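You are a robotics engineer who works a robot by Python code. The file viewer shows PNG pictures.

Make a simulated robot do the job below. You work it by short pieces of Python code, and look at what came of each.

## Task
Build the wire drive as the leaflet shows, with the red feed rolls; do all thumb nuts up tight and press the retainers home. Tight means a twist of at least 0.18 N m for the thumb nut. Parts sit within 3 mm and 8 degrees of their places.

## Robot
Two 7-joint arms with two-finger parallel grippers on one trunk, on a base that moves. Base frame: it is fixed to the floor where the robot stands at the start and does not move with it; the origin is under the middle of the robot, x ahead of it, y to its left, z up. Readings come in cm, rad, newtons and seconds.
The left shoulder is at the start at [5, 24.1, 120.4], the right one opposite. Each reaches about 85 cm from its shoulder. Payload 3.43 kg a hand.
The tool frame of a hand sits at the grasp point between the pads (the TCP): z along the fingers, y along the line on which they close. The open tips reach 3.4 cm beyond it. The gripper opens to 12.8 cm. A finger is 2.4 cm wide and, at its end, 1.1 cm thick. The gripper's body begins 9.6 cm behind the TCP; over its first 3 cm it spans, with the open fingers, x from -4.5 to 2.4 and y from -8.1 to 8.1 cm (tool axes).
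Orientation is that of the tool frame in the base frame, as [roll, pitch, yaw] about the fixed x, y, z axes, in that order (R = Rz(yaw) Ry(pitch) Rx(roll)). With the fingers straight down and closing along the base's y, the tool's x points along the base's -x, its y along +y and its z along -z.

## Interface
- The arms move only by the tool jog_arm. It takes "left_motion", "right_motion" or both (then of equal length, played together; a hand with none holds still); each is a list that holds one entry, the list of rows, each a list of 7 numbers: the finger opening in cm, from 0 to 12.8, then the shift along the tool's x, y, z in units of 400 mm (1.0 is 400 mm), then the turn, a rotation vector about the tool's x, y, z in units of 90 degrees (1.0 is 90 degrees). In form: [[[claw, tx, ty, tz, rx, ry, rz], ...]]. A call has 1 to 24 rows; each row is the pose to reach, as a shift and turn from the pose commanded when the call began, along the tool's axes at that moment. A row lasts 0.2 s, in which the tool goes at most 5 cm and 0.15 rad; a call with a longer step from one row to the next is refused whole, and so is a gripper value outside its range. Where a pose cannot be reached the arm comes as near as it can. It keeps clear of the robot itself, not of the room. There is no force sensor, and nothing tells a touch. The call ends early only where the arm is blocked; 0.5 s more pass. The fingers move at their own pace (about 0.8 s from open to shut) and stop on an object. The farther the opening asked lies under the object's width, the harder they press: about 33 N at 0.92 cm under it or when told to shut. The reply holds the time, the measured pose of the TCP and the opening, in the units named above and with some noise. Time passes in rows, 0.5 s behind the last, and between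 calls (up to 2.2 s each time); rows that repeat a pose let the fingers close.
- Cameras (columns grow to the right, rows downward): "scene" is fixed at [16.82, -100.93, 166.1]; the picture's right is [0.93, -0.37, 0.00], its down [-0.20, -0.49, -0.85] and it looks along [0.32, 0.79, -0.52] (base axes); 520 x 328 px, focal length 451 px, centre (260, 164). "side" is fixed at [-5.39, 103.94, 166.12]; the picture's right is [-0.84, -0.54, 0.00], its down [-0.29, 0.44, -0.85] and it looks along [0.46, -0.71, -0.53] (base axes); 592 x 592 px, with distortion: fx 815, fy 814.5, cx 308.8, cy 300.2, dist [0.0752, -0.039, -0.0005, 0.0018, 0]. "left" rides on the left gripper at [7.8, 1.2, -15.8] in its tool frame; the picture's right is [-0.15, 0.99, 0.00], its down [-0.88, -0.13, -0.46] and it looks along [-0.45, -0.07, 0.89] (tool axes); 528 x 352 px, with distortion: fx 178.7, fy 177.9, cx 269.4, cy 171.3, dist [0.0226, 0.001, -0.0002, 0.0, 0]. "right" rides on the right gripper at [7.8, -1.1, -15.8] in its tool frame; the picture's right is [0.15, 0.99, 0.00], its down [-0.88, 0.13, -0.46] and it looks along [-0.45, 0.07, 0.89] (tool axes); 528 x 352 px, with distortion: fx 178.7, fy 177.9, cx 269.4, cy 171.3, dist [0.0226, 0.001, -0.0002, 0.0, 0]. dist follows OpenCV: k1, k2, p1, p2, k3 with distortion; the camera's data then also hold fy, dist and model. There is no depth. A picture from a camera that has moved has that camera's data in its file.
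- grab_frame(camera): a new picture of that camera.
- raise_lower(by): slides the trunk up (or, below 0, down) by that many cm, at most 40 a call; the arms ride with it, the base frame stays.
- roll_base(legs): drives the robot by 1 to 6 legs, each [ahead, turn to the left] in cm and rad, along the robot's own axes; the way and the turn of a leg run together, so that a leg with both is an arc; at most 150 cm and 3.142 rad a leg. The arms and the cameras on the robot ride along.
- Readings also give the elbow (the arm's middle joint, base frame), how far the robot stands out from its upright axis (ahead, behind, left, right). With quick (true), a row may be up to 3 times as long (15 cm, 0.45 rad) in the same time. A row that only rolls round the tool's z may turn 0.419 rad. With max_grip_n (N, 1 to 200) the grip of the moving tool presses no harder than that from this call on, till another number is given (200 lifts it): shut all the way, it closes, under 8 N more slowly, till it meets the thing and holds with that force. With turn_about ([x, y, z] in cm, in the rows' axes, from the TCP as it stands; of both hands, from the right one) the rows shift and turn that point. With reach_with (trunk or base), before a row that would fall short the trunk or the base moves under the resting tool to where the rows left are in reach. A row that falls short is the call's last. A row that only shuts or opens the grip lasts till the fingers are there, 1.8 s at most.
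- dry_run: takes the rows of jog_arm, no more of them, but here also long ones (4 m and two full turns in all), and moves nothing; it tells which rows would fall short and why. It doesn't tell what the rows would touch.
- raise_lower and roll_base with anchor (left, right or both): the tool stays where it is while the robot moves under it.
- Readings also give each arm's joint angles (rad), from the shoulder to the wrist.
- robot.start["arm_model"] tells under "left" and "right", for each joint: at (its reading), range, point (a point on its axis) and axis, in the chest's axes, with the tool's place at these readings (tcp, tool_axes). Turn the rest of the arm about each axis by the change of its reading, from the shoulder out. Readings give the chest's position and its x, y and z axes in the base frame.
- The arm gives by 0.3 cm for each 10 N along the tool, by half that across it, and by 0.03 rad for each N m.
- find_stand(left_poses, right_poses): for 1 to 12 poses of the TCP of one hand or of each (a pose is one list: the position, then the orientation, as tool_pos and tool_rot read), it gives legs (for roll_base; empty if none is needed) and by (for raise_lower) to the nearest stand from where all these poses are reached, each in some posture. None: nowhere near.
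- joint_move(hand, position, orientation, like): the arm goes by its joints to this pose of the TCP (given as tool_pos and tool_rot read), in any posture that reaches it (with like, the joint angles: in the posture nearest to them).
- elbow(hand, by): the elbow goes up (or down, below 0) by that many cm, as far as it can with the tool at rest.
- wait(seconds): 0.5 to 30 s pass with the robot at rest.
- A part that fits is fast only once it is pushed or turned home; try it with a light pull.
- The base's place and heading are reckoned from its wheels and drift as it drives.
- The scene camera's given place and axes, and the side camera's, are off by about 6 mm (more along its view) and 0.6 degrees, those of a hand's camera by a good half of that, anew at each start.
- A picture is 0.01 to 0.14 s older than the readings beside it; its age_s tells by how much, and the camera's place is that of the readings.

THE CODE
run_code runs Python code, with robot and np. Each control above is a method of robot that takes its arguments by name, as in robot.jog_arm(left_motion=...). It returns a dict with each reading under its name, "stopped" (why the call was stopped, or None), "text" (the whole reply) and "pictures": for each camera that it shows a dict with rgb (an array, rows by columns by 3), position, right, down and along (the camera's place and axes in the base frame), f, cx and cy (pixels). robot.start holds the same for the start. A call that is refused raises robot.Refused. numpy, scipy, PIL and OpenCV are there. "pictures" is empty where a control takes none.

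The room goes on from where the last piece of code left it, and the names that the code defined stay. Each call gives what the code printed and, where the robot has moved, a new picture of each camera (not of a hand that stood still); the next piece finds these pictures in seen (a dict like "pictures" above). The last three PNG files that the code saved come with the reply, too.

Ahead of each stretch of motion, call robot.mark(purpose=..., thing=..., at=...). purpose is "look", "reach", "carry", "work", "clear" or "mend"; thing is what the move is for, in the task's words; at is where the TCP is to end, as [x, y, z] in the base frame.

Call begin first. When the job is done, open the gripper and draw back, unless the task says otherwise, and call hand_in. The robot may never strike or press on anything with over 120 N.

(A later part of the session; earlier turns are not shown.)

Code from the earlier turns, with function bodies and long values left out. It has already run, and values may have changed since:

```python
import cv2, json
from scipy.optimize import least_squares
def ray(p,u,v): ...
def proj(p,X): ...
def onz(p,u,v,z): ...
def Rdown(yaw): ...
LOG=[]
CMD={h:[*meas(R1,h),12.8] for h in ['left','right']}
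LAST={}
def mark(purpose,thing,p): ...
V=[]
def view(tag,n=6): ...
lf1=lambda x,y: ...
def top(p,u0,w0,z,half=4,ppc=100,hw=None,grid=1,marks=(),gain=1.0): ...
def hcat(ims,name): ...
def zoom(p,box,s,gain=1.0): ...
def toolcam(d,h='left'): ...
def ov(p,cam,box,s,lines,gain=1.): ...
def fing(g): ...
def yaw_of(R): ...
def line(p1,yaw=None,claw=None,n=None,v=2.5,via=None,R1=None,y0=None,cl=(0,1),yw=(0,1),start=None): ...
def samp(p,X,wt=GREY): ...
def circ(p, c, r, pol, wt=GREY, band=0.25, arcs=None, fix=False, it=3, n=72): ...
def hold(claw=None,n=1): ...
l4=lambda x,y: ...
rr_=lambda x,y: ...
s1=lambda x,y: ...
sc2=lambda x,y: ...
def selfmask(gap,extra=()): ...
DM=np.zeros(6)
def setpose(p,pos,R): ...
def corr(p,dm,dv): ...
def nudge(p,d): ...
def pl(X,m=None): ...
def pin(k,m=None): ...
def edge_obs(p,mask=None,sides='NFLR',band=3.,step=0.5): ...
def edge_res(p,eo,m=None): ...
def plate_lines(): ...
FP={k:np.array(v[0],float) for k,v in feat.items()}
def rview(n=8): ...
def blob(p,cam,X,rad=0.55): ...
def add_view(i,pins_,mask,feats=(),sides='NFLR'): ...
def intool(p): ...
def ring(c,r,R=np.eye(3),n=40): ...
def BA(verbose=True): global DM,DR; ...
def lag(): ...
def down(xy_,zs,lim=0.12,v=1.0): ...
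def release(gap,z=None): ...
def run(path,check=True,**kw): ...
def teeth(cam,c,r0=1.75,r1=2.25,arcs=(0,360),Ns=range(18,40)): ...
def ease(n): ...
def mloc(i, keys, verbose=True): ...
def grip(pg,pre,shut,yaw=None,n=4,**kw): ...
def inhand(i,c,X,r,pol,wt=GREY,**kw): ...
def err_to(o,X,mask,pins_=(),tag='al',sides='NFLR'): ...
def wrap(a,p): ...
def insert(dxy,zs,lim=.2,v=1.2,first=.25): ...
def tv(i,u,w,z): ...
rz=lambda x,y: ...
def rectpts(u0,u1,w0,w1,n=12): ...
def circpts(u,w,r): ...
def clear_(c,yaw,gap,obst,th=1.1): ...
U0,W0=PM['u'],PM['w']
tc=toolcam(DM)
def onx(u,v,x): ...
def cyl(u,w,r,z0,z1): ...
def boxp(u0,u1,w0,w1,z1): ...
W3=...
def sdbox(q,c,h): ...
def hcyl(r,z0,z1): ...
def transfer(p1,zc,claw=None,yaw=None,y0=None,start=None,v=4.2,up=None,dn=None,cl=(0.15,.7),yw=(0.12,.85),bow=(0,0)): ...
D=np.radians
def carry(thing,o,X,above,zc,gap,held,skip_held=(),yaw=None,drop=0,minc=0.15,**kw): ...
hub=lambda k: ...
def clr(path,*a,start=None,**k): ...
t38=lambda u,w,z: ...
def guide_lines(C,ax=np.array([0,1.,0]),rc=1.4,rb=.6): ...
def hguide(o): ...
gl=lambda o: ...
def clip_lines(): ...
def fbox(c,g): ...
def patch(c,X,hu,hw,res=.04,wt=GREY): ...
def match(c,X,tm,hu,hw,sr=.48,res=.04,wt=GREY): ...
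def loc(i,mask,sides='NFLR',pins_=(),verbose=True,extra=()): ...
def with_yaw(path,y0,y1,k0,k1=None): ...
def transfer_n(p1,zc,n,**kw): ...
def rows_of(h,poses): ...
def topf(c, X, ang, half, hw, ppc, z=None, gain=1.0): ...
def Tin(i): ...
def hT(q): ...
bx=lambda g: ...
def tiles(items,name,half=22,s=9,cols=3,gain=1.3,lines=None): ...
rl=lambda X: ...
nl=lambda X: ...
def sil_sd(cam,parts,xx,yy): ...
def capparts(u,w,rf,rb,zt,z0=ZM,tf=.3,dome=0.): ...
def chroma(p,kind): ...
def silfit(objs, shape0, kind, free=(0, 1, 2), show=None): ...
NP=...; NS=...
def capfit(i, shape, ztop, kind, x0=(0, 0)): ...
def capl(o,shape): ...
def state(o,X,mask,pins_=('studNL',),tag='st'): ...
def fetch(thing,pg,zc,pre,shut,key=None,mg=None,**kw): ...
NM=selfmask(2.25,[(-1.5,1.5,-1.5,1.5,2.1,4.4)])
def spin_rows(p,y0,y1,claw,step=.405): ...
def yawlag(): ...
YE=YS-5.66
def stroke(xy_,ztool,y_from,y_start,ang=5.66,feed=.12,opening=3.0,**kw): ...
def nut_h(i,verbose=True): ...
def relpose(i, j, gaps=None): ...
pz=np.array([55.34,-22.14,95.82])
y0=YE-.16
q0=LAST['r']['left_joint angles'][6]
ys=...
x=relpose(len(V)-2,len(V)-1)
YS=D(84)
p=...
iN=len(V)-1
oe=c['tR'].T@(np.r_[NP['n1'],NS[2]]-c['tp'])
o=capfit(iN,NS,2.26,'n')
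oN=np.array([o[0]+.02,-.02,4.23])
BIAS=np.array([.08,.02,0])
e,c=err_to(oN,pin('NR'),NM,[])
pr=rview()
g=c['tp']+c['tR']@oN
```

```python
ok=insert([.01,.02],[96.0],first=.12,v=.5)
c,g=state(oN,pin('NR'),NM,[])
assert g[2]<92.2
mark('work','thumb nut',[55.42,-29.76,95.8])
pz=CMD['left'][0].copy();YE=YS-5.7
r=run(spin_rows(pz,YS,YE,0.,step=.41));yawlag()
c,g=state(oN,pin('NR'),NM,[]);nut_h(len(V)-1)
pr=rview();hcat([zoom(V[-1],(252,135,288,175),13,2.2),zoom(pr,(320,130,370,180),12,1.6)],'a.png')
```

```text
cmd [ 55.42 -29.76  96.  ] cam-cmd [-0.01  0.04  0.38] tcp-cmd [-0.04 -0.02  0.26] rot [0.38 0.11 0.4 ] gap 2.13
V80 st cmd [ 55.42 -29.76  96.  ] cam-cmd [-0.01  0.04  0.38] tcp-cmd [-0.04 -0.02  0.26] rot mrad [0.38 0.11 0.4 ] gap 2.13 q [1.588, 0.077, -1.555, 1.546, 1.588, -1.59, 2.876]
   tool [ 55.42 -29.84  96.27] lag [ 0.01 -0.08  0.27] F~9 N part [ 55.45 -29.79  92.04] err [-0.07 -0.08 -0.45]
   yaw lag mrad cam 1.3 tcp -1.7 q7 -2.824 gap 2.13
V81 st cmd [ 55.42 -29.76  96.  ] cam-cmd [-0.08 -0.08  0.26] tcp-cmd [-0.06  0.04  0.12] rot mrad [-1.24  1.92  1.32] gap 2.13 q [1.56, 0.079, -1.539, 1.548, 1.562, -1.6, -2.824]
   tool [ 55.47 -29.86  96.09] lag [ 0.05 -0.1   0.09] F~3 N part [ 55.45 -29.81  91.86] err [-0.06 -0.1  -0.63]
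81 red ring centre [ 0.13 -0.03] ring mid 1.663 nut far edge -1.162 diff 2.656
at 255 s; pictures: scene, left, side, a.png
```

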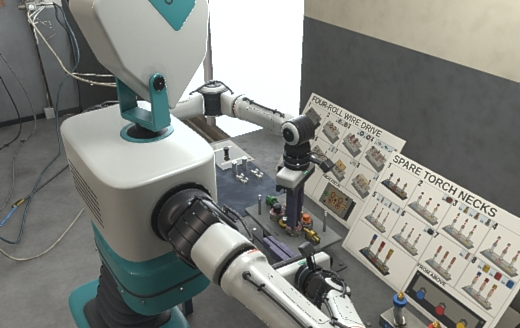

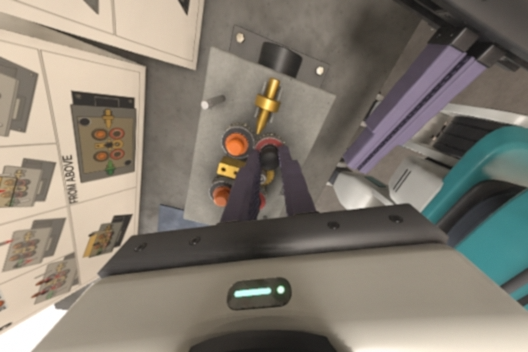

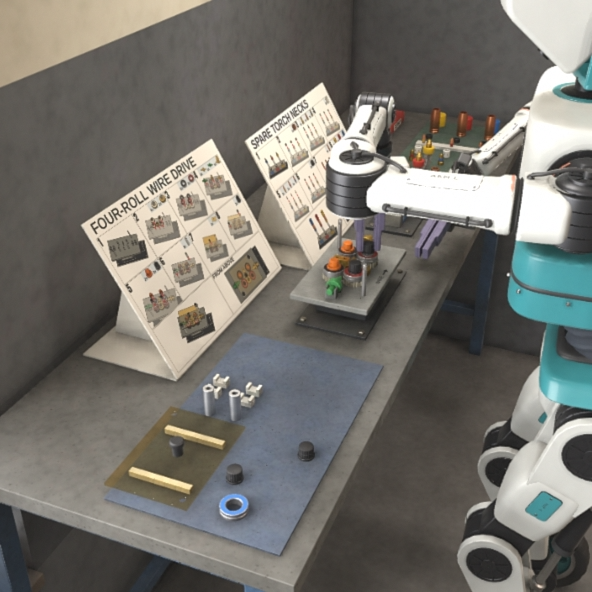

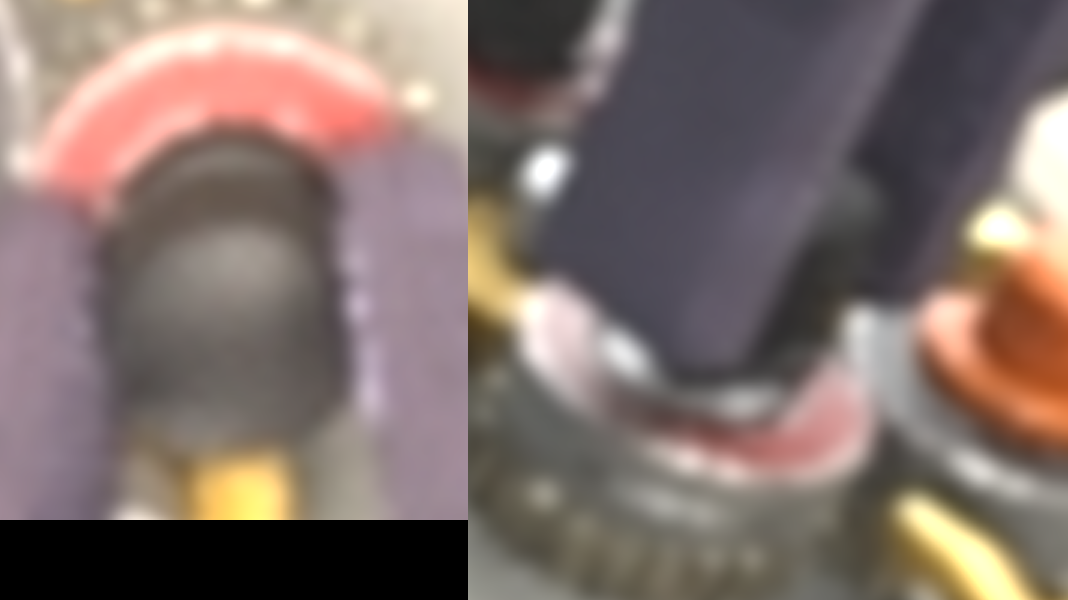

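```python
def stroke(xy_,ztool,y_from,y_start,ang=5.7,feed=.1,opening=3.0,opened=False):
    p=np.array([xy_[0],xy_[1],ztool]);R=CMD['left'][1]
    run(([(p,R,opening)] if opened else [(CMD['left'][0].copy(),R,opening),(p,R,opening)])+spin_rows(p,y_from,y_start,opening,.41)+[(p,Rdown(y_start),0.)],check=False)
    q=p-[0,0,feed];run(([(q,Rdown(y_start),0.)] if feed else [])+spin_rows(q,y_start,y_start-ang,0.,.41),check=False);return yawlag()
xyN=[55.37,-29.79];PRS=[pr]
for zt in (96.1,96.0,95.9):
    stroke(xyN,zt,YE,YS);c,g=state(oN,pin('NR'),NM,[]);nut_h(len(V)-1);PRS.append(rview())
hcat([zoom(x,(328,145,362,175),9,1.8) for x in PRS],'a.png')
```

```text
yaw lag mrad cam 1.0 tcp -1.7 q7 -2.817 gap 2.14
V82 st cmd [ 55.37 -29.79  96.  ] cam-cmd [-0.02 -0.02  0.02] tcp-cmd [-0.    0.06  0.08] rot mrad [ 2.15 -1.66  0.98] gap 2.14 q [1.571, 0.077, -1.566, 1.553, 1.569, -1.578, -2.817]
   tool [ 55.46 -29.88  95.91] lag [ 0.09 -0.09 -0.09] F~-3 N part [ 55.46 -29.82  91.68] err [-0.05 -0.11 -0.82]
82 red ring centre [ 0.06 -0.05] ring mid 1.606 nut far edge -1.17 diff 2.612
   yaw lag mrad cam 2.6 tcp 2.3 q7 -2.817 gap 2.2
V83 st cmd [ 55.37 -29.79  95.9 ] cam-cmd [-0.01 -0.06 -0.08] tcp-cmd [ 0.01 -0.01 -0.05] rot mrad [-0.66 -1.59  2.57] gap 2.2 q [1.566, 0.079, -1.571, 1.553, 1.566, -1.571, -2.817]
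   tool [ 55.46 -29.87  95.78] lag [ 0.09 -0.08 -0.12] F~-4 N part [ 55.46 -29.83  91.55] err [-0.06 -0.11 -0.94]
83 red ring centre [ 0.04 -0.04] ring mid 1.581 nut far edge -1.169 diff 2.589
   yaw lag mrad cam 1.4 tcp -1.7 q7 -2.822 gap 2.21
V84 st cmd [ 55.37 -29.79  95.8 ] cam-cmd [-0.07  0.03  0.05] tcp-cmd [-0.01  0.1  -0.07] rot mrad [-1.57  0.77  1.42] gap 2.21 q [1.562, 0.08, -1.567, 1.552, 1.564, -1.573, -2.822]
   tool [ 55.45 -29.86  95.74] lag [ 0.08 -0.07 -0.06] F~-2 N part [ 55.44 -29.81  91.51] err [-0.07 -0.1  -0.98]
84 red ring centre [ 0.04 -0.06] ring mid 1.571 nut far edge -1.15 diff 2.561
at 279 s; pictures: scene, left, side, a.png
```

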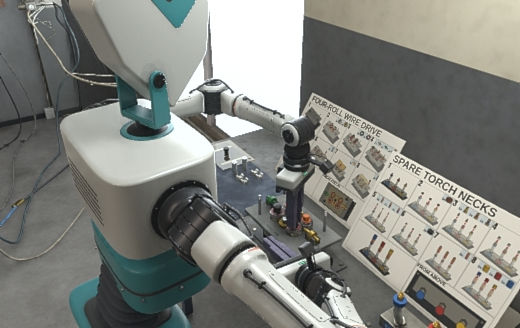

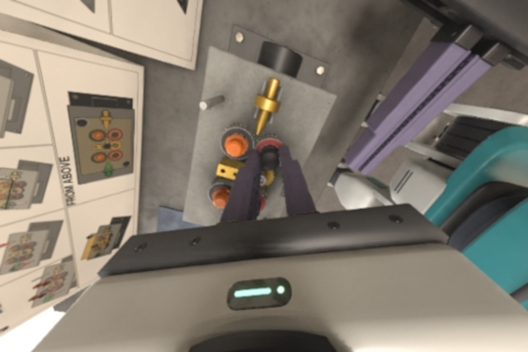

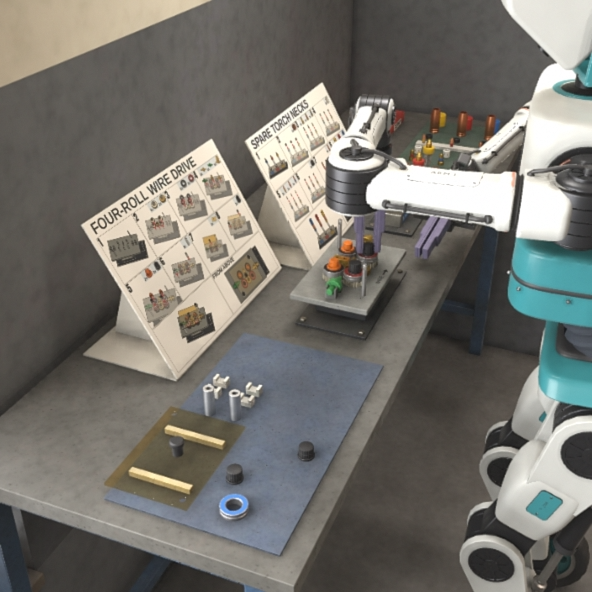

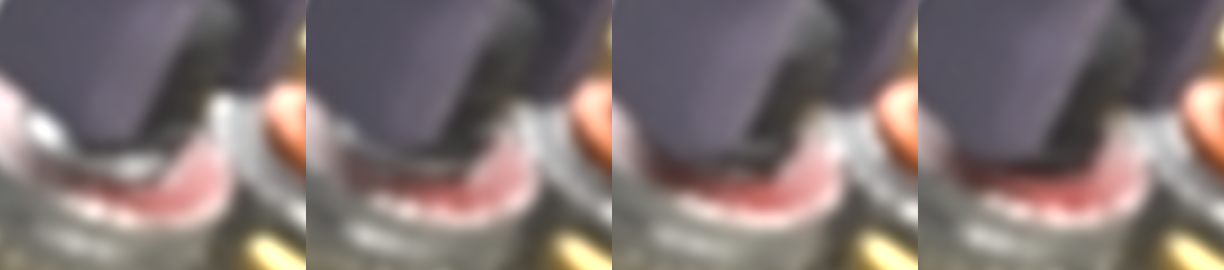

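```python
print(CMD['left'][0],np.degrees(yaw_of(CMD['left'][1])),np.degrees(YE),LAST['r']['t'],LAST['r']['left_finger_gap'],len(V))
def springback(opening=3.0):
    qa=LAST['r']['left_joint angles'][6];view('loaded',4)
    run(release(opening),check=False);view('released',4);qb=LAST['r']['left_joint angles'][6]
    x=relpose(len(V)-2,len(V)-1);print('   spring-back q7 %.0f mrad, picture %.1f mrad -> %.2f N m'%((qa-qb)*1e3,-x[5]*1e3,-x[5]/.03));return -x[5]/.03
mark('work','thumb nut',[55.37,-29.79,95.8])
t0=springback()
if t0<.25:
    stroke(xyN,95.82,YE,YS,ang=3.25,feed=0,opened=True);ys=YS-3.25
    c,g=state(oN,pin('NR'),NM,[])
    pr=rview();zoom(pr,(315,125,375,185),12,1.6).save('a.png')
```

```text
[ 55.37 -29.79  95.8 ] 117.41405677543077 -242.58594322456923 279.3 2.21 85
V85 loaded cmd [ 55.37 -29.79  95.8 ] cam-cmd [-0.07  0.03  0.05] tcp-cmd [-0.01  0.1  -0.07] rot mrad [-1.57  0.77  1.42] gap 2.21 q [1.562, 0.08, -1.567, 1.552, 1.564, -1.573, -2.822]
V86 released cmd [ 55.37 -29.79  95.8 ] cam-cmd [-0.07  0.03  0.04] tcp-cmd [-0.01  0.09 -0.07] rot mrad [-1.7   0.95  1.82] gap 2.99 q [1.562, 0.08, -1.567, 1.552, 1.564, -1.573, -2.822]
   rel 85 86 shift [-0.   -0.    0.01] rot mrad [-0.31  0.42  0.45] 208 0.04
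   spring-back q7 0 mrad, picture -0.5 mrad -> -0.02 N m
   yaw lag mrad cam 5.1 tcp 5.3 q7 -0.367 gap 2.16
V87 st cmd [ 55.37 -29.79  95.82] cam-cmd [-0.04  0.    0.09] tcp-cmd [ 0.04  0.08 -0.06] rot mrad [4.66 0.22 5.08] gap 2.16 q [1.564, 0.079, -1.571, 1.55, 1.566, -1.574, -0.367]
   tool [ 55.52 -29.64  95.83] lag [0.15 0.15 0.01] F~0 N part [ 55.49 -29.66  91.6 ] err [-0.02  0.05 -0.89]
at 286 s; pictures: scene, left, side, a.png
```

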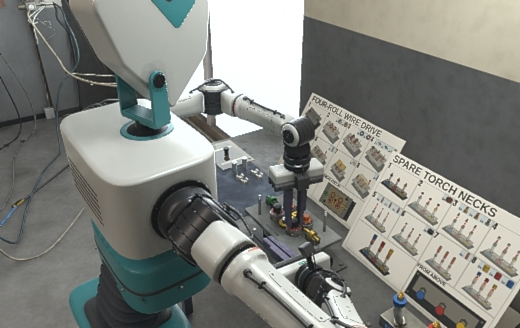

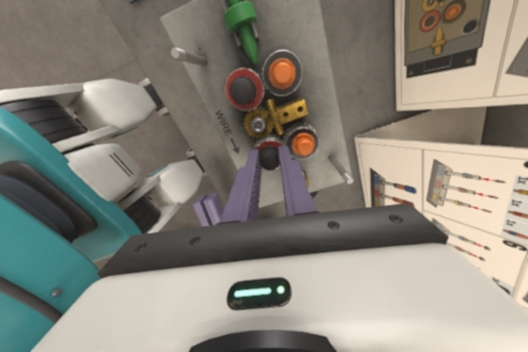

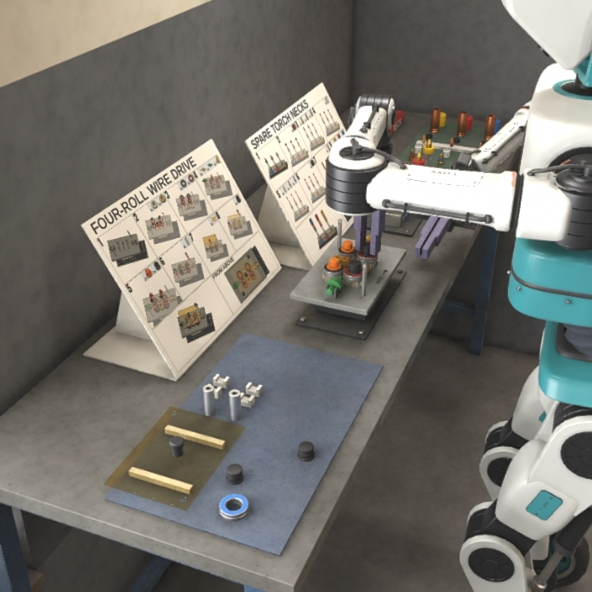

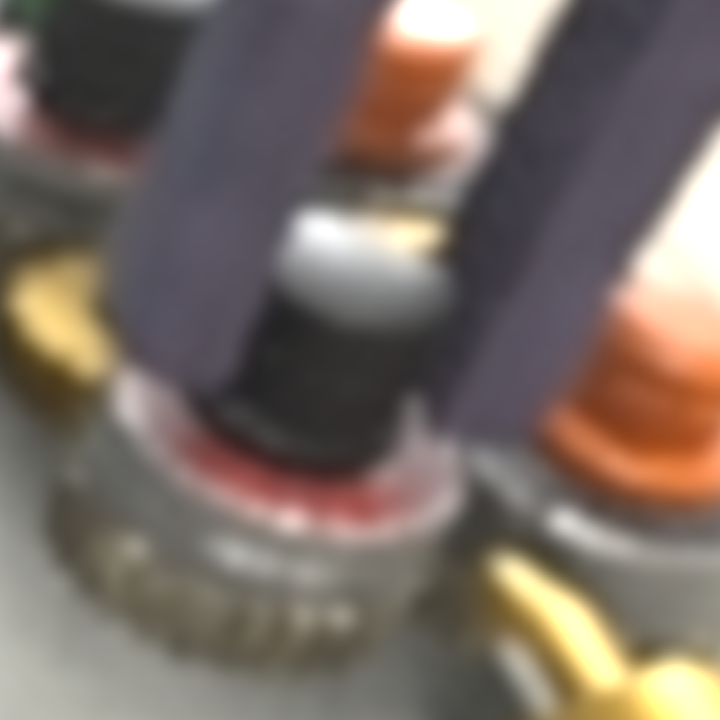

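```python
import inspect
pz=CMD['left'][0].copy()
mark('work','thumb nut',pz)
run(spin_rows(pz,ys,ys-.8,0.,step=.2),check=False);ys-=.8
yawlag()
tq=springback();print(tq)
hcat([zoom(V[-1],(170,130,370,330),3,1.2)],'a.png') if False else None
```

```text
yaw lag mrad cam 5.9 tcp 3.3 q7 -1.173 gap 2.17
V88 loaded cmd [ 55.37 -29.79  95.82] cam-cmd [-0.06  0.01  0.16] tcp-cmd [ 0.03  0.05 -0.06] rot mrad [-1.96  5.74  5.87] gap 2.17 q [1.567, 0.079, -1.569, 1.546, 1.574, -1.573, -1.173]
V89 released cmd [ 55.37 -29.79  95.82] cam-cmd [-0.01 -0.04 -0.01] tcp-cmd [ 0.2  -0.    0.04] rot mrad [0.74 0.83 5.5 ] gap 2.98 q [1.569, 0.079, -1.569, 1.548, 1.569, -1.573, -1.169]
   rel 88 89 shift [ 0.06 -0.06  0.02] rot mrad [-0.01 -6.49 -0.62] 145 0.09
   spring-back q7 -4 mrad, picture 0.6 mrad -> 0.02 N m
0.020634223782747037
at 288 s; pictures: scene, left, side
```

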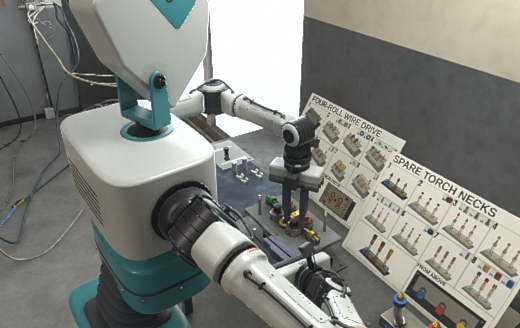

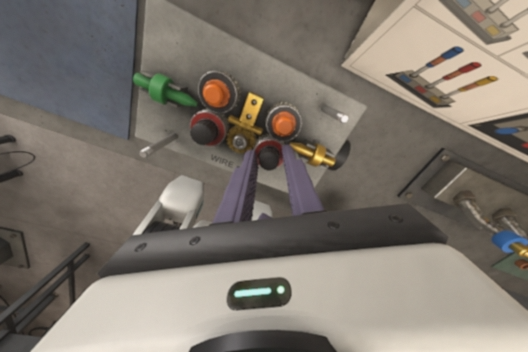

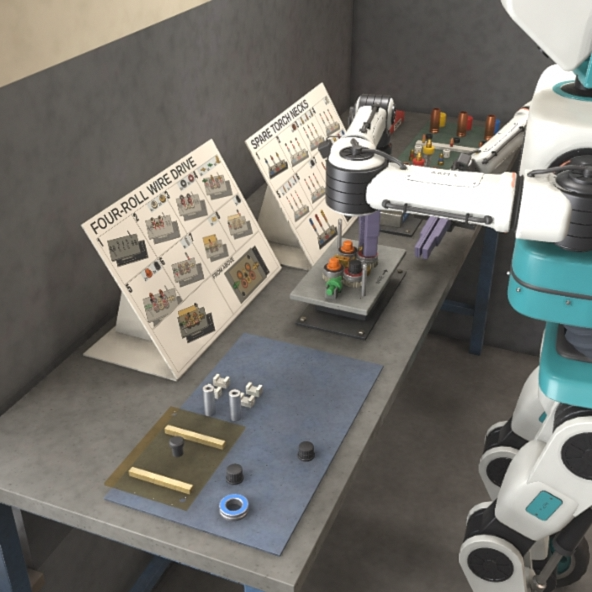

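```python
c=rview()
print(type(c))
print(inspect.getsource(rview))
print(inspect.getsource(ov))
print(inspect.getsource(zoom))
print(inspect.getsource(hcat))
for i in range(len(V)-22,len(V)):
    print(i,V[i].get('tag'),V[i].get('cmd')[0] if V[i].get('cmd') is not None else None)
```

```text
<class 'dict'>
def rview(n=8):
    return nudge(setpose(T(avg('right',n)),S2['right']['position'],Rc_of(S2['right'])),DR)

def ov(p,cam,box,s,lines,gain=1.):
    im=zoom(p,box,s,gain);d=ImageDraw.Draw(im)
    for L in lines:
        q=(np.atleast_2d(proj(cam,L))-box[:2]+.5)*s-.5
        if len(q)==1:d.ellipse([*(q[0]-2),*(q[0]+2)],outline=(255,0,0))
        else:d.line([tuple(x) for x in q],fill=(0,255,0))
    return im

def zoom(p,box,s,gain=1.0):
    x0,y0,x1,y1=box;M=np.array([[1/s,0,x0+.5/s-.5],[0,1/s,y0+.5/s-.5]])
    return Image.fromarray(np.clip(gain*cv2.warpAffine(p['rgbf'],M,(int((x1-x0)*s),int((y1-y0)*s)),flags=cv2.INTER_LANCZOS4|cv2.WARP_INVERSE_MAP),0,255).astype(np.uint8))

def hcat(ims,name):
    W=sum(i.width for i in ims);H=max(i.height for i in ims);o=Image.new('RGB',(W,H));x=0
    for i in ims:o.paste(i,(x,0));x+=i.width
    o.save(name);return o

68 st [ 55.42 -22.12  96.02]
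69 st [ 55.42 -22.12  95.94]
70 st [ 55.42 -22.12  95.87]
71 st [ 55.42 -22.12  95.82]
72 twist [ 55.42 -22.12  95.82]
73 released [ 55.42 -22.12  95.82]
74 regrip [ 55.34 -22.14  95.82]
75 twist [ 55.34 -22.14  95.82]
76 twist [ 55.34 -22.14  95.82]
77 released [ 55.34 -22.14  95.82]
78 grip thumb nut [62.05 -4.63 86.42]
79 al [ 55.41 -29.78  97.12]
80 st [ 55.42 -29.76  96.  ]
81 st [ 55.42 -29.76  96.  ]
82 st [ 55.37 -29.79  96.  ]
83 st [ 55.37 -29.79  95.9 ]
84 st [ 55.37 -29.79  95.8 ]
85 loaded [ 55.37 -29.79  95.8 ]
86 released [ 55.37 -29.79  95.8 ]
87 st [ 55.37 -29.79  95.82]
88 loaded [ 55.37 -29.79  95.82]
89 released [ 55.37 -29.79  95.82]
at 288 s; pictures: none, as the robot has not moved
```

```python
for k in ['NL','NR']:
    print(k,proj(c,np.array([[*pin(k)[:2],91.6],[*pin(k)[:2],93.6]])))
ims=[]
for k in ['NL','NR']:
    X=pin(k);q=proj(c,np.array([X[0],X[1],92.4]));q=np.round(q).astype(int).ravel()
    box=(q[0]-28,q[1]-28,q[0]+28,q[1]+28)
    ims.append(ov(c,c,np.array(box),10,[ring([X[0],X[1],91.6],1.24)],1.6))
    ims.append(zoom(c,box,10,1.8))
hcat(ims[:2],'a.png');hcat(ims[2:],'b.png')
for tag,r,cm in LOG[-45:]:
    print(tag,r['t'] if 't' in r else '',np.round(cm[0],2),cm[2],r['left_joint angles'][6],r['left_finger_gap'])
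```

```text
NL [[322.75 132.66]
 [326.86 121.48]]
NR [[338.35 158.76]
 [344.34 146.18]]
 168.7 [ 59.39 -22.12  97.13] 0.6 1.23 1.67
 169.8 [ 59.38 -22.07  96.2 ] 0.6 1.232 1.67
 170.7 [ 59.38 -22.07  95.4 ] 0.6 1.234 1.67
 171.3 [ 59.38 -22.07  94.7 ] 0.6 1.23 1.67
 172.2 [ 59.38 -22.07  96.06] 0.6 1.23 1.67
 173.1 [ 59.38 -22.07  96.06] 2.8 1.227 2.78
 178.2 [48.74 31.53 86.42] 0.6 -0.037 1.67
 183.3 [ 59.49 -29.73  97.09] 0.6 1.272 1.67
 184.4 [ 59.51 -29.7   96.15] 0.6 1.271 1.67
 185.5 [ 59.51 -29.7   94.8 ] 0.6 1.272 1.66
 186.3 [ 59.51 -29.7   95.91] 0.6 1.276 1.66
 187.1 [ 59.51 -29.7   95.91] 2.8 1.278 2.79
 192.5 [55.6  -5.22 86.42] 0.0 2.576 2.23
 195.4 [ 55.38 -22.11  97.14] 0.0 2.902 2.23
 196.4 [ 55.45 -22.11  96.2 ] 0.0 2.896 2.23
 199.9 [ 55.44 -22.09  95.95] 0.0 -2.765 2.23
 204.7 [ 55.42 -22.12  96.14] 0.0 2.904 2.23
 208.5 [ 55.42 -22.12  96.02] 0.0 -2.768 2.23
 213.3 [ 55.42 -22.12  96.06] 0.0 2.899 2.22
 216.8 [ 55.42 -22.12  95.94] 0.0 -2.768 2.22
 221.7 [ 55.42 -22.12  95.97] 0.0 2.902 2.23
 225.1 [ 55.42 -22.12  95.87] 0.0 -2.768 2.23
 230.2 [ 55.42 -22.12  95.9 ] 0.0 2.901 2.23
 233.7 [ 55.42 -22.12  95.82] 0.0 -2.763 2.21
 234.7 [ 55.42 -22.12  95.82] 0.0 -2.916 2.18
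 235.4 [ 55.42 -22.12  95.82] 3.0 -2.922 2.99
 239.7 [ 55.34 -22.14  95.82] 0.0 2.904 2.16
 240.9 [ 55.34 -22.14  95.82] 0.0 2.108 2.18
 242.1 [ 55.34 -22.14  95.82] 0.0 1.309 2.19
 242.8 [ 55.34 -22.14  95.82] 3.0 1.3 2.95
 248.0 [62.05 -4.63 86.42] 0.0 2.337 2.13
 251.1 [ 55.41 -29.78  97.12] 0.0 2.878 2.13
 252.1 [ 55.42 -29.76  96.  ] 0.0 2.876 2.13
 255.3 [ 55.42 -29.76  96.  ] 0.0 -2.824 2.13
 260.0 [ 55.37 -29.79  96.1 ] 0.0 2.889 2.14
 263.5 [ 55.37 -29.79  96.  ] 0.0 -2.817 2.14
 268.0 [ 55.37 -29.79  96.  ] 0.0 2.88 2.2
 271.5 [ 55.37 -29.79  95.9 ] 0.0 -2.817 2.2
 275.8 [ 55.37 -29.79  95.9 ] 0.0 2.883 2.21
 279.3 [ 55.37 -29.79  95.8 ] 0.0 -2.822 2.21
 280.0 [ 55.37 -29.79  95.8 ] 3.0 -2.822 2.99
 284.1 [ 55.37 -29.79  95.82] 0.0 2.883 2.19
 286.2 [ 55.37 -29.79  95.82] 0.0 -0.367 2.16
 287.3 [ 55.37 -29.79  95.82] 0.0 -1.173 2.17
 288.3 [ 55.37 -29.79  95.82] 3.0 -1.169 2.98
at 288 s; pictures: a.png, b.png
```

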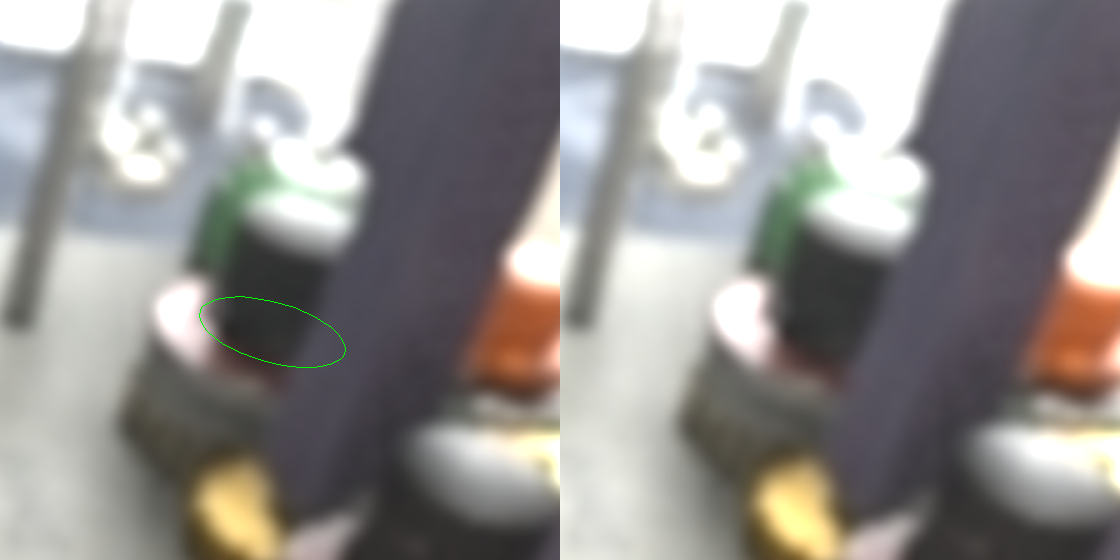

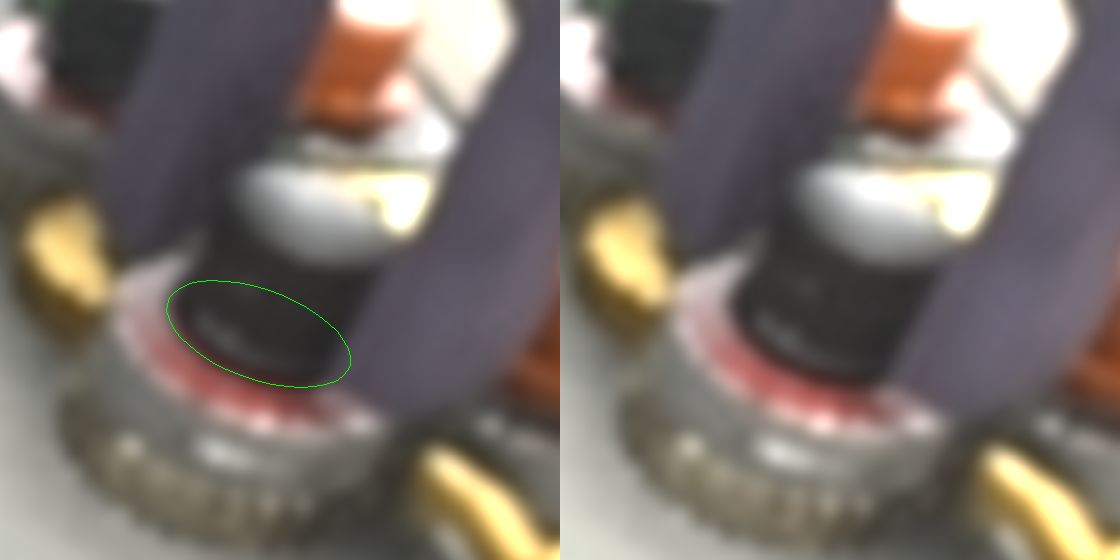

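```python
mark('work','thumb nut',pz)
p=np.array([55.37,-29.79,95.82])
run(spin_rows(p,ys,YS,3.0,.41)+[(p,Rdown(YS),0.)],check=False);ys=YS
q0=LAST['r']['left_joint angles'][6];print(q0,LAST['r']['left_finger_gap']);view('regrip',4)
run(spin_rows(p,ys,ys-2.8,0.,.41),check=False);ys-=2.8
yawlag();print('q7 lag',(LAST['r']['left_joint angles'][6]-(q0-2.8))*1e3)
```

```text
2.88 2.17
V90 regrip cmd [ 55.37 -29.79  95.82] cam-cmd [-0.06 -0.03  0.09] tcp-cmd [-0.05  0.09  0.04] rot mrad [2.34 4.45 3.69] gap 2.17 q [1.571, 0.075, -1.571, 1.545, 1.574, -1.574, 2.88]
   yaw lag mrad cam 11.2 tcp 9.3 q7 0.091 gap 2.18
q7 lag 10.999999999999927
at 293 s; pictures: scene, left, side
```

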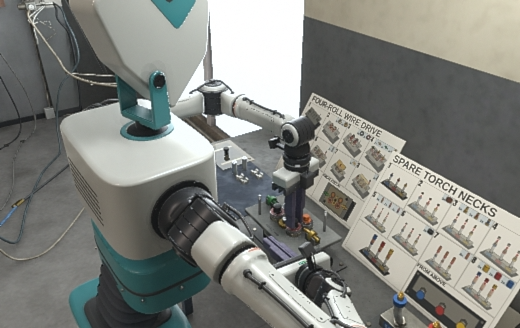

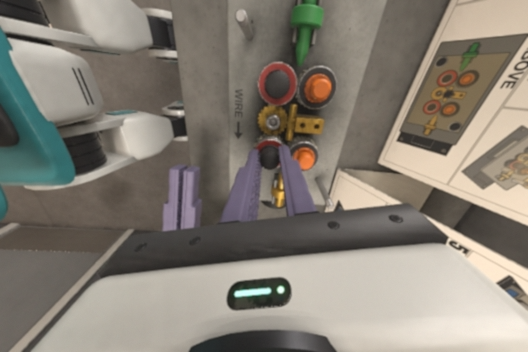

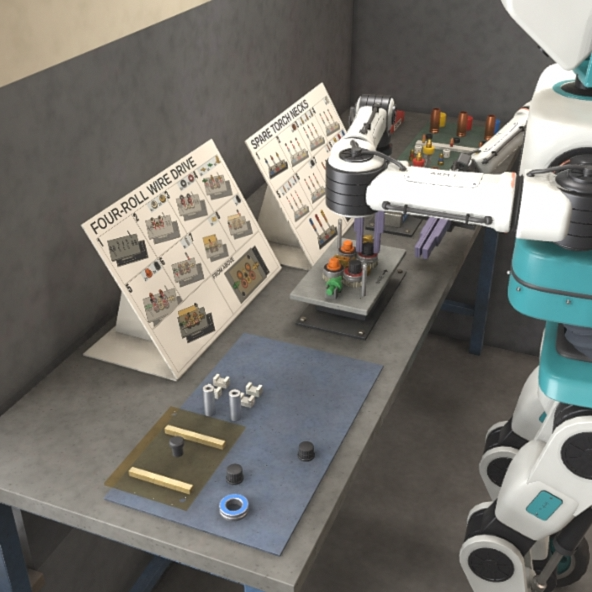

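```python
run(spin_rows(p,ys,ys-.4,0.,.2),check=False);ys-=.4
yawlag();print('q7 lag',(LAST['r']['left_joint angles'][6]-(q0-3.2))*1e3)
tq=springback();print(tq)
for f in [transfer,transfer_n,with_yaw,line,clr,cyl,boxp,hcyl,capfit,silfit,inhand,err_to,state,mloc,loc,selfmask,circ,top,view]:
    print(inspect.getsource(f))
print(BIAS,NS,FP)
```

```text
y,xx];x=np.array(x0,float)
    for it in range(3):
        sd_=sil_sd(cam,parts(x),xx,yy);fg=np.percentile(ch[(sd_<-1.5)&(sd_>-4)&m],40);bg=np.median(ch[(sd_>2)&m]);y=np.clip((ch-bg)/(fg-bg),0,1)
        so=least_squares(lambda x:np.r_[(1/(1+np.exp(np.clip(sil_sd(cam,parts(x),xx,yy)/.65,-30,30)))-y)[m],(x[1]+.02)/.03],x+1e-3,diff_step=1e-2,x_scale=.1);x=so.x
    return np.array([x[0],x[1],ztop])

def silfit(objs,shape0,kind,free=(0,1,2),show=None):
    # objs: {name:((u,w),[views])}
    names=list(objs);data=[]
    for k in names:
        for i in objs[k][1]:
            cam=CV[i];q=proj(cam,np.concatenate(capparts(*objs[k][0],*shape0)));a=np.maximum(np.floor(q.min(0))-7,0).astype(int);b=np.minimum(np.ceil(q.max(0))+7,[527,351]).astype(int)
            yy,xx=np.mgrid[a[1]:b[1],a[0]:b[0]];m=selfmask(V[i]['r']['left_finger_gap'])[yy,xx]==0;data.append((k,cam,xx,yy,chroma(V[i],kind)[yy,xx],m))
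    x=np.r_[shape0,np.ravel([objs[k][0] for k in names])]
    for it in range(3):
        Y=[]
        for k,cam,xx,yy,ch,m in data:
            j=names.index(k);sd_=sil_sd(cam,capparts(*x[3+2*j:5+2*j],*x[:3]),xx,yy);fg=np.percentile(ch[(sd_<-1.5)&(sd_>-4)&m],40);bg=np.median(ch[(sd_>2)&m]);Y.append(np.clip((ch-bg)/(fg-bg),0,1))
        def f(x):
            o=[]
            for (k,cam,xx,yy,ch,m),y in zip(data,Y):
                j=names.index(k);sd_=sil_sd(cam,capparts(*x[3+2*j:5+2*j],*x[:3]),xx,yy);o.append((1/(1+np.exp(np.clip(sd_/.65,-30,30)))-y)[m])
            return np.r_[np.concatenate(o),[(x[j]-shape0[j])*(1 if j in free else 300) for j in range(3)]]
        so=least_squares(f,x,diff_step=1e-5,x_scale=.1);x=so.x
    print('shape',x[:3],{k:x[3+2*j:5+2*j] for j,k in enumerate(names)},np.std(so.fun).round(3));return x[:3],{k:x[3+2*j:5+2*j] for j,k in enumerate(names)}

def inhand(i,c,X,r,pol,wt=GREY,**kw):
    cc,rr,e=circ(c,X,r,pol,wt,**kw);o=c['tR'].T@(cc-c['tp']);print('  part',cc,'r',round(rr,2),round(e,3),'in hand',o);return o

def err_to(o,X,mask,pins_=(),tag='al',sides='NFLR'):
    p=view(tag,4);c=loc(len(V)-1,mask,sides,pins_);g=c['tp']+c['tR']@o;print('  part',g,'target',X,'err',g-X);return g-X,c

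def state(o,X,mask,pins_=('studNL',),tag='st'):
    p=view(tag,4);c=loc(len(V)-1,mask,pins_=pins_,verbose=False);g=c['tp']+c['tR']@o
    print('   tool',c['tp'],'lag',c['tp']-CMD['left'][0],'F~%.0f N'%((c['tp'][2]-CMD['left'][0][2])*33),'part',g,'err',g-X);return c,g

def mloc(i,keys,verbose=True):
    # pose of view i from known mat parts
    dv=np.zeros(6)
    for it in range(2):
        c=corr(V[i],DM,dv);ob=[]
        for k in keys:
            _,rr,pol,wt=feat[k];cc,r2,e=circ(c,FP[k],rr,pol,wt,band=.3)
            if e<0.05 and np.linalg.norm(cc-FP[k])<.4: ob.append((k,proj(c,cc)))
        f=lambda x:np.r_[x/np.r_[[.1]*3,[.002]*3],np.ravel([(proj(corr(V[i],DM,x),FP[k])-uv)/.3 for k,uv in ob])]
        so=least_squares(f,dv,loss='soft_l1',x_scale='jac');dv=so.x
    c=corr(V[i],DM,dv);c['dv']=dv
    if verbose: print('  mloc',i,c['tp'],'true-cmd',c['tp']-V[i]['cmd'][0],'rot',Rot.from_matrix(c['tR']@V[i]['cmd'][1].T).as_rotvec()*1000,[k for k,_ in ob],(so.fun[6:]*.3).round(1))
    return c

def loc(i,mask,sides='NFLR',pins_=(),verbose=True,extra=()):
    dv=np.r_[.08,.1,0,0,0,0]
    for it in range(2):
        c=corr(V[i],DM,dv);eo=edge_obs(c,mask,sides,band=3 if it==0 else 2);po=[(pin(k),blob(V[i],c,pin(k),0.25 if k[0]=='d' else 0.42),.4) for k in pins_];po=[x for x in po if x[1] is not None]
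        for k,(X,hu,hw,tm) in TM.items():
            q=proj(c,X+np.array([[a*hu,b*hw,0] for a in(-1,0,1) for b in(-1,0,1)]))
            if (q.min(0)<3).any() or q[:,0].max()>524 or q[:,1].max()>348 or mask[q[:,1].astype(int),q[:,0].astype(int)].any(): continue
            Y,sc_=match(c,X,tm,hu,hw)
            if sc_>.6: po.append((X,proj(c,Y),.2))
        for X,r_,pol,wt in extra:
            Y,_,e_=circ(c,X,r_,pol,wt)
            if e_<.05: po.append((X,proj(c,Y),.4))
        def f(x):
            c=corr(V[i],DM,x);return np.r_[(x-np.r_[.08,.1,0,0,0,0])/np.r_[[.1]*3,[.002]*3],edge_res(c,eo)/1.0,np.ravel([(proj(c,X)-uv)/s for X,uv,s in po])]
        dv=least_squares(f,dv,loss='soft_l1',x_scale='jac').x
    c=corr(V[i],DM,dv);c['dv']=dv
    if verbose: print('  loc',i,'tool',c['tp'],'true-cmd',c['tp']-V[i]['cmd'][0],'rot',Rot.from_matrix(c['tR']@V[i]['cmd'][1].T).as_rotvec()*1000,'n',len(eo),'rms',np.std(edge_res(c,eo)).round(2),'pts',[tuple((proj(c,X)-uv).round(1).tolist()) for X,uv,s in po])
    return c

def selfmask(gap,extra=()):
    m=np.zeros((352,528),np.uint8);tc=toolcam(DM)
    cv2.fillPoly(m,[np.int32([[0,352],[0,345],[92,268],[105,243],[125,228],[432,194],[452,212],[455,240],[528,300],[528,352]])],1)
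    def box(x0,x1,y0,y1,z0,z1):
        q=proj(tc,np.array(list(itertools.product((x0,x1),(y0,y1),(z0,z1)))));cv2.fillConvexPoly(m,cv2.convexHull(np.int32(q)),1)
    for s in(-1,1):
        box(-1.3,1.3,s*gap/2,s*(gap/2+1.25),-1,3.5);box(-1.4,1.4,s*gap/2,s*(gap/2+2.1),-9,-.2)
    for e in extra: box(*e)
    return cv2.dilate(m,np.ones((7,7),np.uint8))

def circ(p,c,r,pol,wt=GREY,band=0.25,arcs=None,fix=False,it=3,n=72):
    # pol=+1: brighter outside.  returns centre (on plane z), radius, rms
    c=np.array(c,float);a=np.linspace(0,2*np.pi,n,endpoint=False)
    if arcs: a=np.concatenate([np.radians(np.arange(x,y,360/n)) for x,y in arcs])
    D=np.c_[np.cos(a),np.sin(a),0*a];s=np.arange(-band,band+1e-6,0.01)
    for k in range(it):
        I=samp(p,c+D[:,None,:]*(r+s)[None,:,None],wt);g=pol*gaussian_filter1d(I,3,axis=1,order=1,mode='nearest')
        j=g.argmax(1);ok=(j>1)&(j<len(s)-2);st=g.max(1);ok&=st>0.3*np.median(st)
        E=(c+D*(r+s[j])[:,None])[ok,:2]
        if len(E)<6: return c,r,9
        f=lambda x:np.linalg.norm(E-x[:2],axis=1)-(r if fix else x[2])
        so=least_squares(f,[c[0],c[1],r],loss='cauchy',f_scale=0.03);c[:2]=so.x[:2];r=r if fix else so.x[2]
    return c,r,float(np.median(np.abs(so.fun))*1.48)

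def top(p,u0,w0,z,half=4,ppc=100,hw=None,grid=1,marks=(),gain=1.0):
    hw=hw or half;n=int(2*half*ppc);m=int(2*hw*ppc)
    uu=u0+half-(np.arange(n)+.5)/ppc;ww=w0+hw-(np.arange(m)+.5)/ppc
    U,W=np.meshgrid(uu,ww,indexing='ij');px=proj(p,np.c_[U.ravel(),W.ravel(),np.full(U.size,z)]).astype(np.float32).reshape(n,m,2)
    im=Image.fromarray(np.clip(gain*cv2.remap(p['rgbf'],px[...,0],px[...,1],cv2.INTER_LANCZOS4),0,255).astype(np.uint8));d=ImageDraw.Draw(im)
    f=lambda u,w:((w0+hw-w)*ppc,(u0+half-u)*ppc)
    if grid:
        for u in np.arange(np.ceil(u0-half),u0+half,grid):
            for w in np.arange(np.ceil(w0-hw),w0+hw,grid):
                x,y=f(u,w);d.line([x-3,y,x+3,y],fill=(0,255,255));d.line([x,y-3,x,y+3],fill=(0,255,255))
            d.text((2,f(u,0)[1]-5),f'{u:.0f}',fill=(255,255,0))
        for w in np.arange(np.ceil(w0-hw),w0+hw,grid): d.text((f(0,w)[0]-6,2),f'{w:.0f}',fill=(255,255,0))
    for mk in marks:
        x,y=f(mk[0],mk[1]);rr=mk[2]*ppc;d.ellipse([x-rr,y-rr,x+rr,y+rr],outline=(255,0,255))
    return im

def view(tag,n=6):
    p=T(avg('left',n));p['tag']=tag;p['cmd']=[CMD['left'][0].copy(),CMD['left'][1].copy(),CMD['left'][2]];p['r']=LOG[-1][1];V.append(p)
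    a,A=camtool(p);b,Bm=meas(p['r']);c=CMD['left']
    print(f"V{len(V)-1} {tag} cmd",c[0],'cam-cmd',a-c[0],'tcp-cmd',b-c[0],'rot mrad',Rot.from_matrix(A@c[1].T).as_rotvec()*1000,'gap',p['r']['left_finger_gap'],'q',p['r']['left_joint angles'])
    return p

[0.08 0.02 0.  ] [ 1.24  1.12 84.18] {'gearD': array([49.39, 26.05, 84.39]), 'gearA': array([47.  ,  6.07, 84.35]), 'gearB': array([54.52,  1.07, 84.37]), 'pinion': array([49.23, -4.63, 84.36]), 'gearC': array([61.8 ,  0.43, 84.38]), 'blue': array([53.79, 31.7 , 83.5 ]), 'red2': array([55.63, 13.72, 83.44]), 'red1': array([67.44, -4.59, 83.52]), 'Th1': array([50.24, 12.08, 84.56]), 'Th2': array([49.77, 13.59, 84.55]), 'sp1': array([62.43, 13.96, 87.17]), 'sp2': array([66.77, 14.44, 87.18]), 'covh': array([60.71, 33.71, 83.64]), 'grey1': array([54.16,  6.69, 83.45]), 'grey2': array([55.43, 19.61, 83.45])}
at 295 s; pictures: scene, left, side
```

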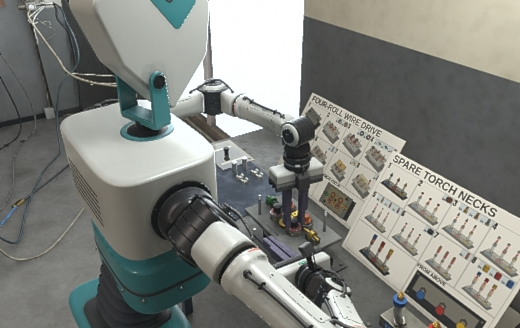

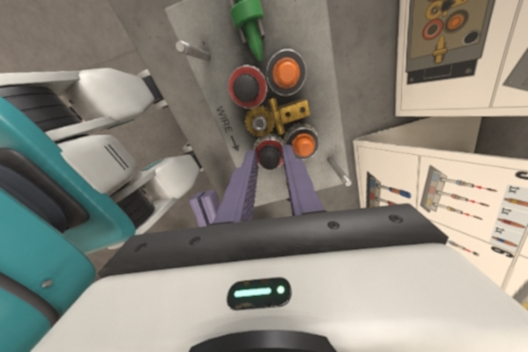

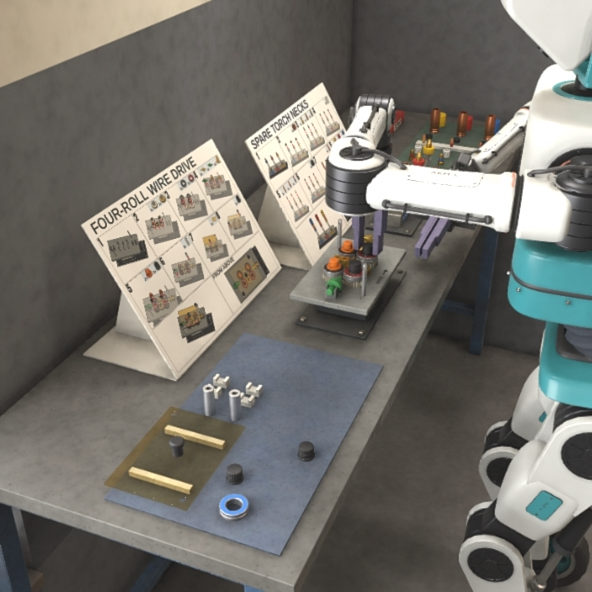

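```python
print('tq',tq,[ (r['left_joint angles'][6],r['left_finger_gap']) for _,r,_ in LOG[-4:]],q0)
x=relpose(len(V)-2,len(V)-1)
```

```text
tq 0.01019024978844706 [(2.88, 2.17), (0.091, 2.18), (-0.318, 2.13), (-0.318, 2.94)] 2.88
   rel 91 92 shift [0. 0. 0.] rot mrad [-0.11 -0.11 -0.31] 193 0.06
at 295 s; pictures: none, as the robot has not moved
```

```python
mark('work','thumb nut',p)
run([(p,Rdown(ys),0.)],check=False);view('g',6);i0=len(V)-1;qa=LAST['r']['left_joint angles'][6]
run(spin_rows(p,ys,ys-.08,0.,.04),check=False);view('tw',6);x=relpose(i0,len(V)-1);print('turned',x[5]*1e3,'of 80; q7',(qa-LAST['r']['left_joint angles'][6])*1e3)
ys-=.08
```

```text
V93 g cmd [ 55.37 -29.79  95.82] cam-cmd [-0.12 -0.18  0.08] tcp-cmd [-0.06  0.08  0.03] rot mrad [-2.06  2.1   4.69] gap 2.17 q [1.569, 0.08, -1.569, 1.552, 1.571, -1.569, -0.318]
V94 tw cmd [ 55.37 -29.79  95.82] cam-cmd [ 0.04 -0.03  0.03] tcp-cmd [-0.06  0.08  0.03] rot mrad [-1.98  1.56 13.88] gap 2.14 q [1.567, 0.08, -1.567, 1.552, 1.569, -1.571, -0.387]
   rel 93 94 shift [ 0.02  0.01 -0.02] rot mrad [ -3.86  -1.19 -66.62] 190 0.3
turned -66.62178388299179 of 80; q7 69.0
at 297 s; pictures: scene, left, side
```

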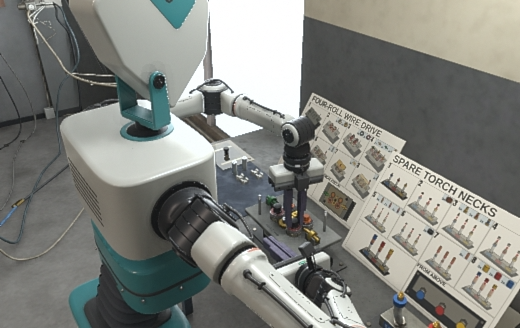

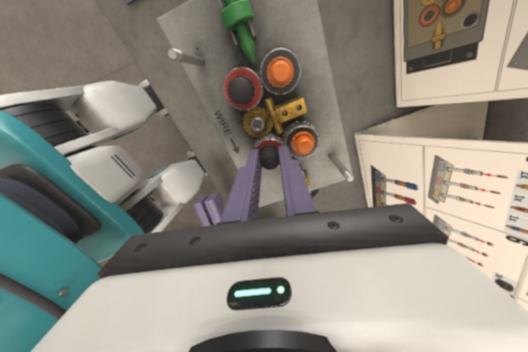

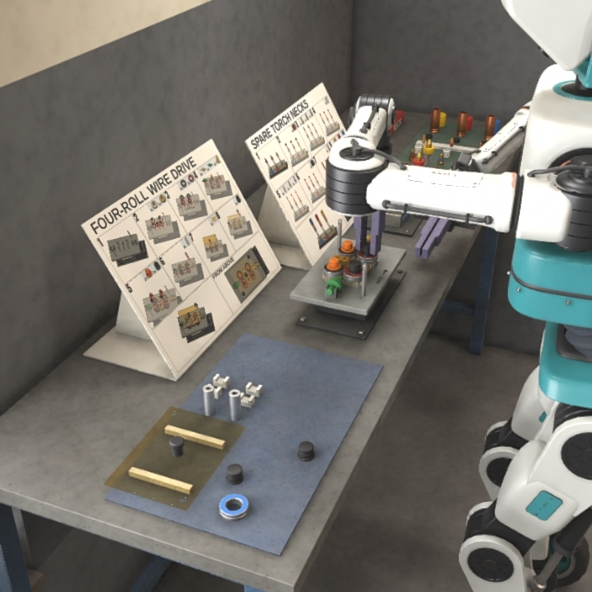

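```python
W3['nutNR']=cyl(55.4,-29.76,1.24,91.6,93.6)
st=[CMD['left'][0].copy(),CMD['left'][1],3.0]
pg=np.array([62.43,13.96,88.57])
for yw_ in (-90,-60):
    path=transfer(pg,100.5,claw=2.8,yaw=D(yw_),start=st,v=4.0,up=2.6,dn=3.)
    print(yw_,len(path),clr(path,skip=['sp1'],start=st))
print([ (i,V[i]['tag'],np.round(V[i]['cmd'][0],1)) for i in range(30,80) if V[i]['cmd'][0][1]>-10])
print(pin('studNL'),pin('studFR'))
```

```text
-90 20 [('nutNR', 0.21), ('retFR', 0.49), ('FR', 1.04)]
-60 20 [('nutNR', 0.21), ('retFR', 0.49), ('sp2', 0.79)]
[(32, 'grip pressure roll', array([54.1,  6.7, 86.2])), (35, 'grip pressure roll', array([55.4, 19.7, 86.2])), (38, 'preBrass', array([68.4,  8.7, 89.6])), (39, 'gripBrass', array([68.4,  8.7, 86.6])), (42, 'grip green wire guide', array([62.4,  8.7, 86.6])), (47, 'grip centre wire guide', array([50. , 12.9, 87.3])), (52, 'grip retainer', array([67. ,  1.9, 86.2])), (53, 'gripRet', array([67. ,  1.9, 86.4])), (59, 'grip retainer', array([48.7, 31.5, 86.4])), (64, 'grip thumb nut', array([55.6, -5.2, 86.4])), (78, 'grip thumb nut', array([62. , -4.6, 86.4]))]
[ 52.34 -18.1   95.61] [ 62.73 -33.7   95.61]
at 297 s; pictures: none, as the robot has not moved
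```

```python
mark('clear','thumb nut',p)
run(release(3.0),check=False)
v=fetch('spacer',pg,100.5,2.8,0.55,key='sp1',yaw=D(-90),up=2.6,dn=3.)
iS=len(V)-1
hcat([zoom(V[iS],(150,20,390,230),4,1.2)],'a.png')
```

```text
rows 20 clear [('nutNR', 0.21), ('retFR', 0.49), ('FR', 1.04)]
V95 grip spacer cmd [62.43 13.96 88.57] cam-cmd [-0.1  -0.06  0.27] tcp-cmd [-0.11  0.09  0.18] rot mrad [-1.15 -1.4   4.14] gap 1.64 q [1.419, 1.014, -1.566, 1.463, 1.506, -1.438, -1.175]
at 302 s; pictures: scene, left, side, a.png
```

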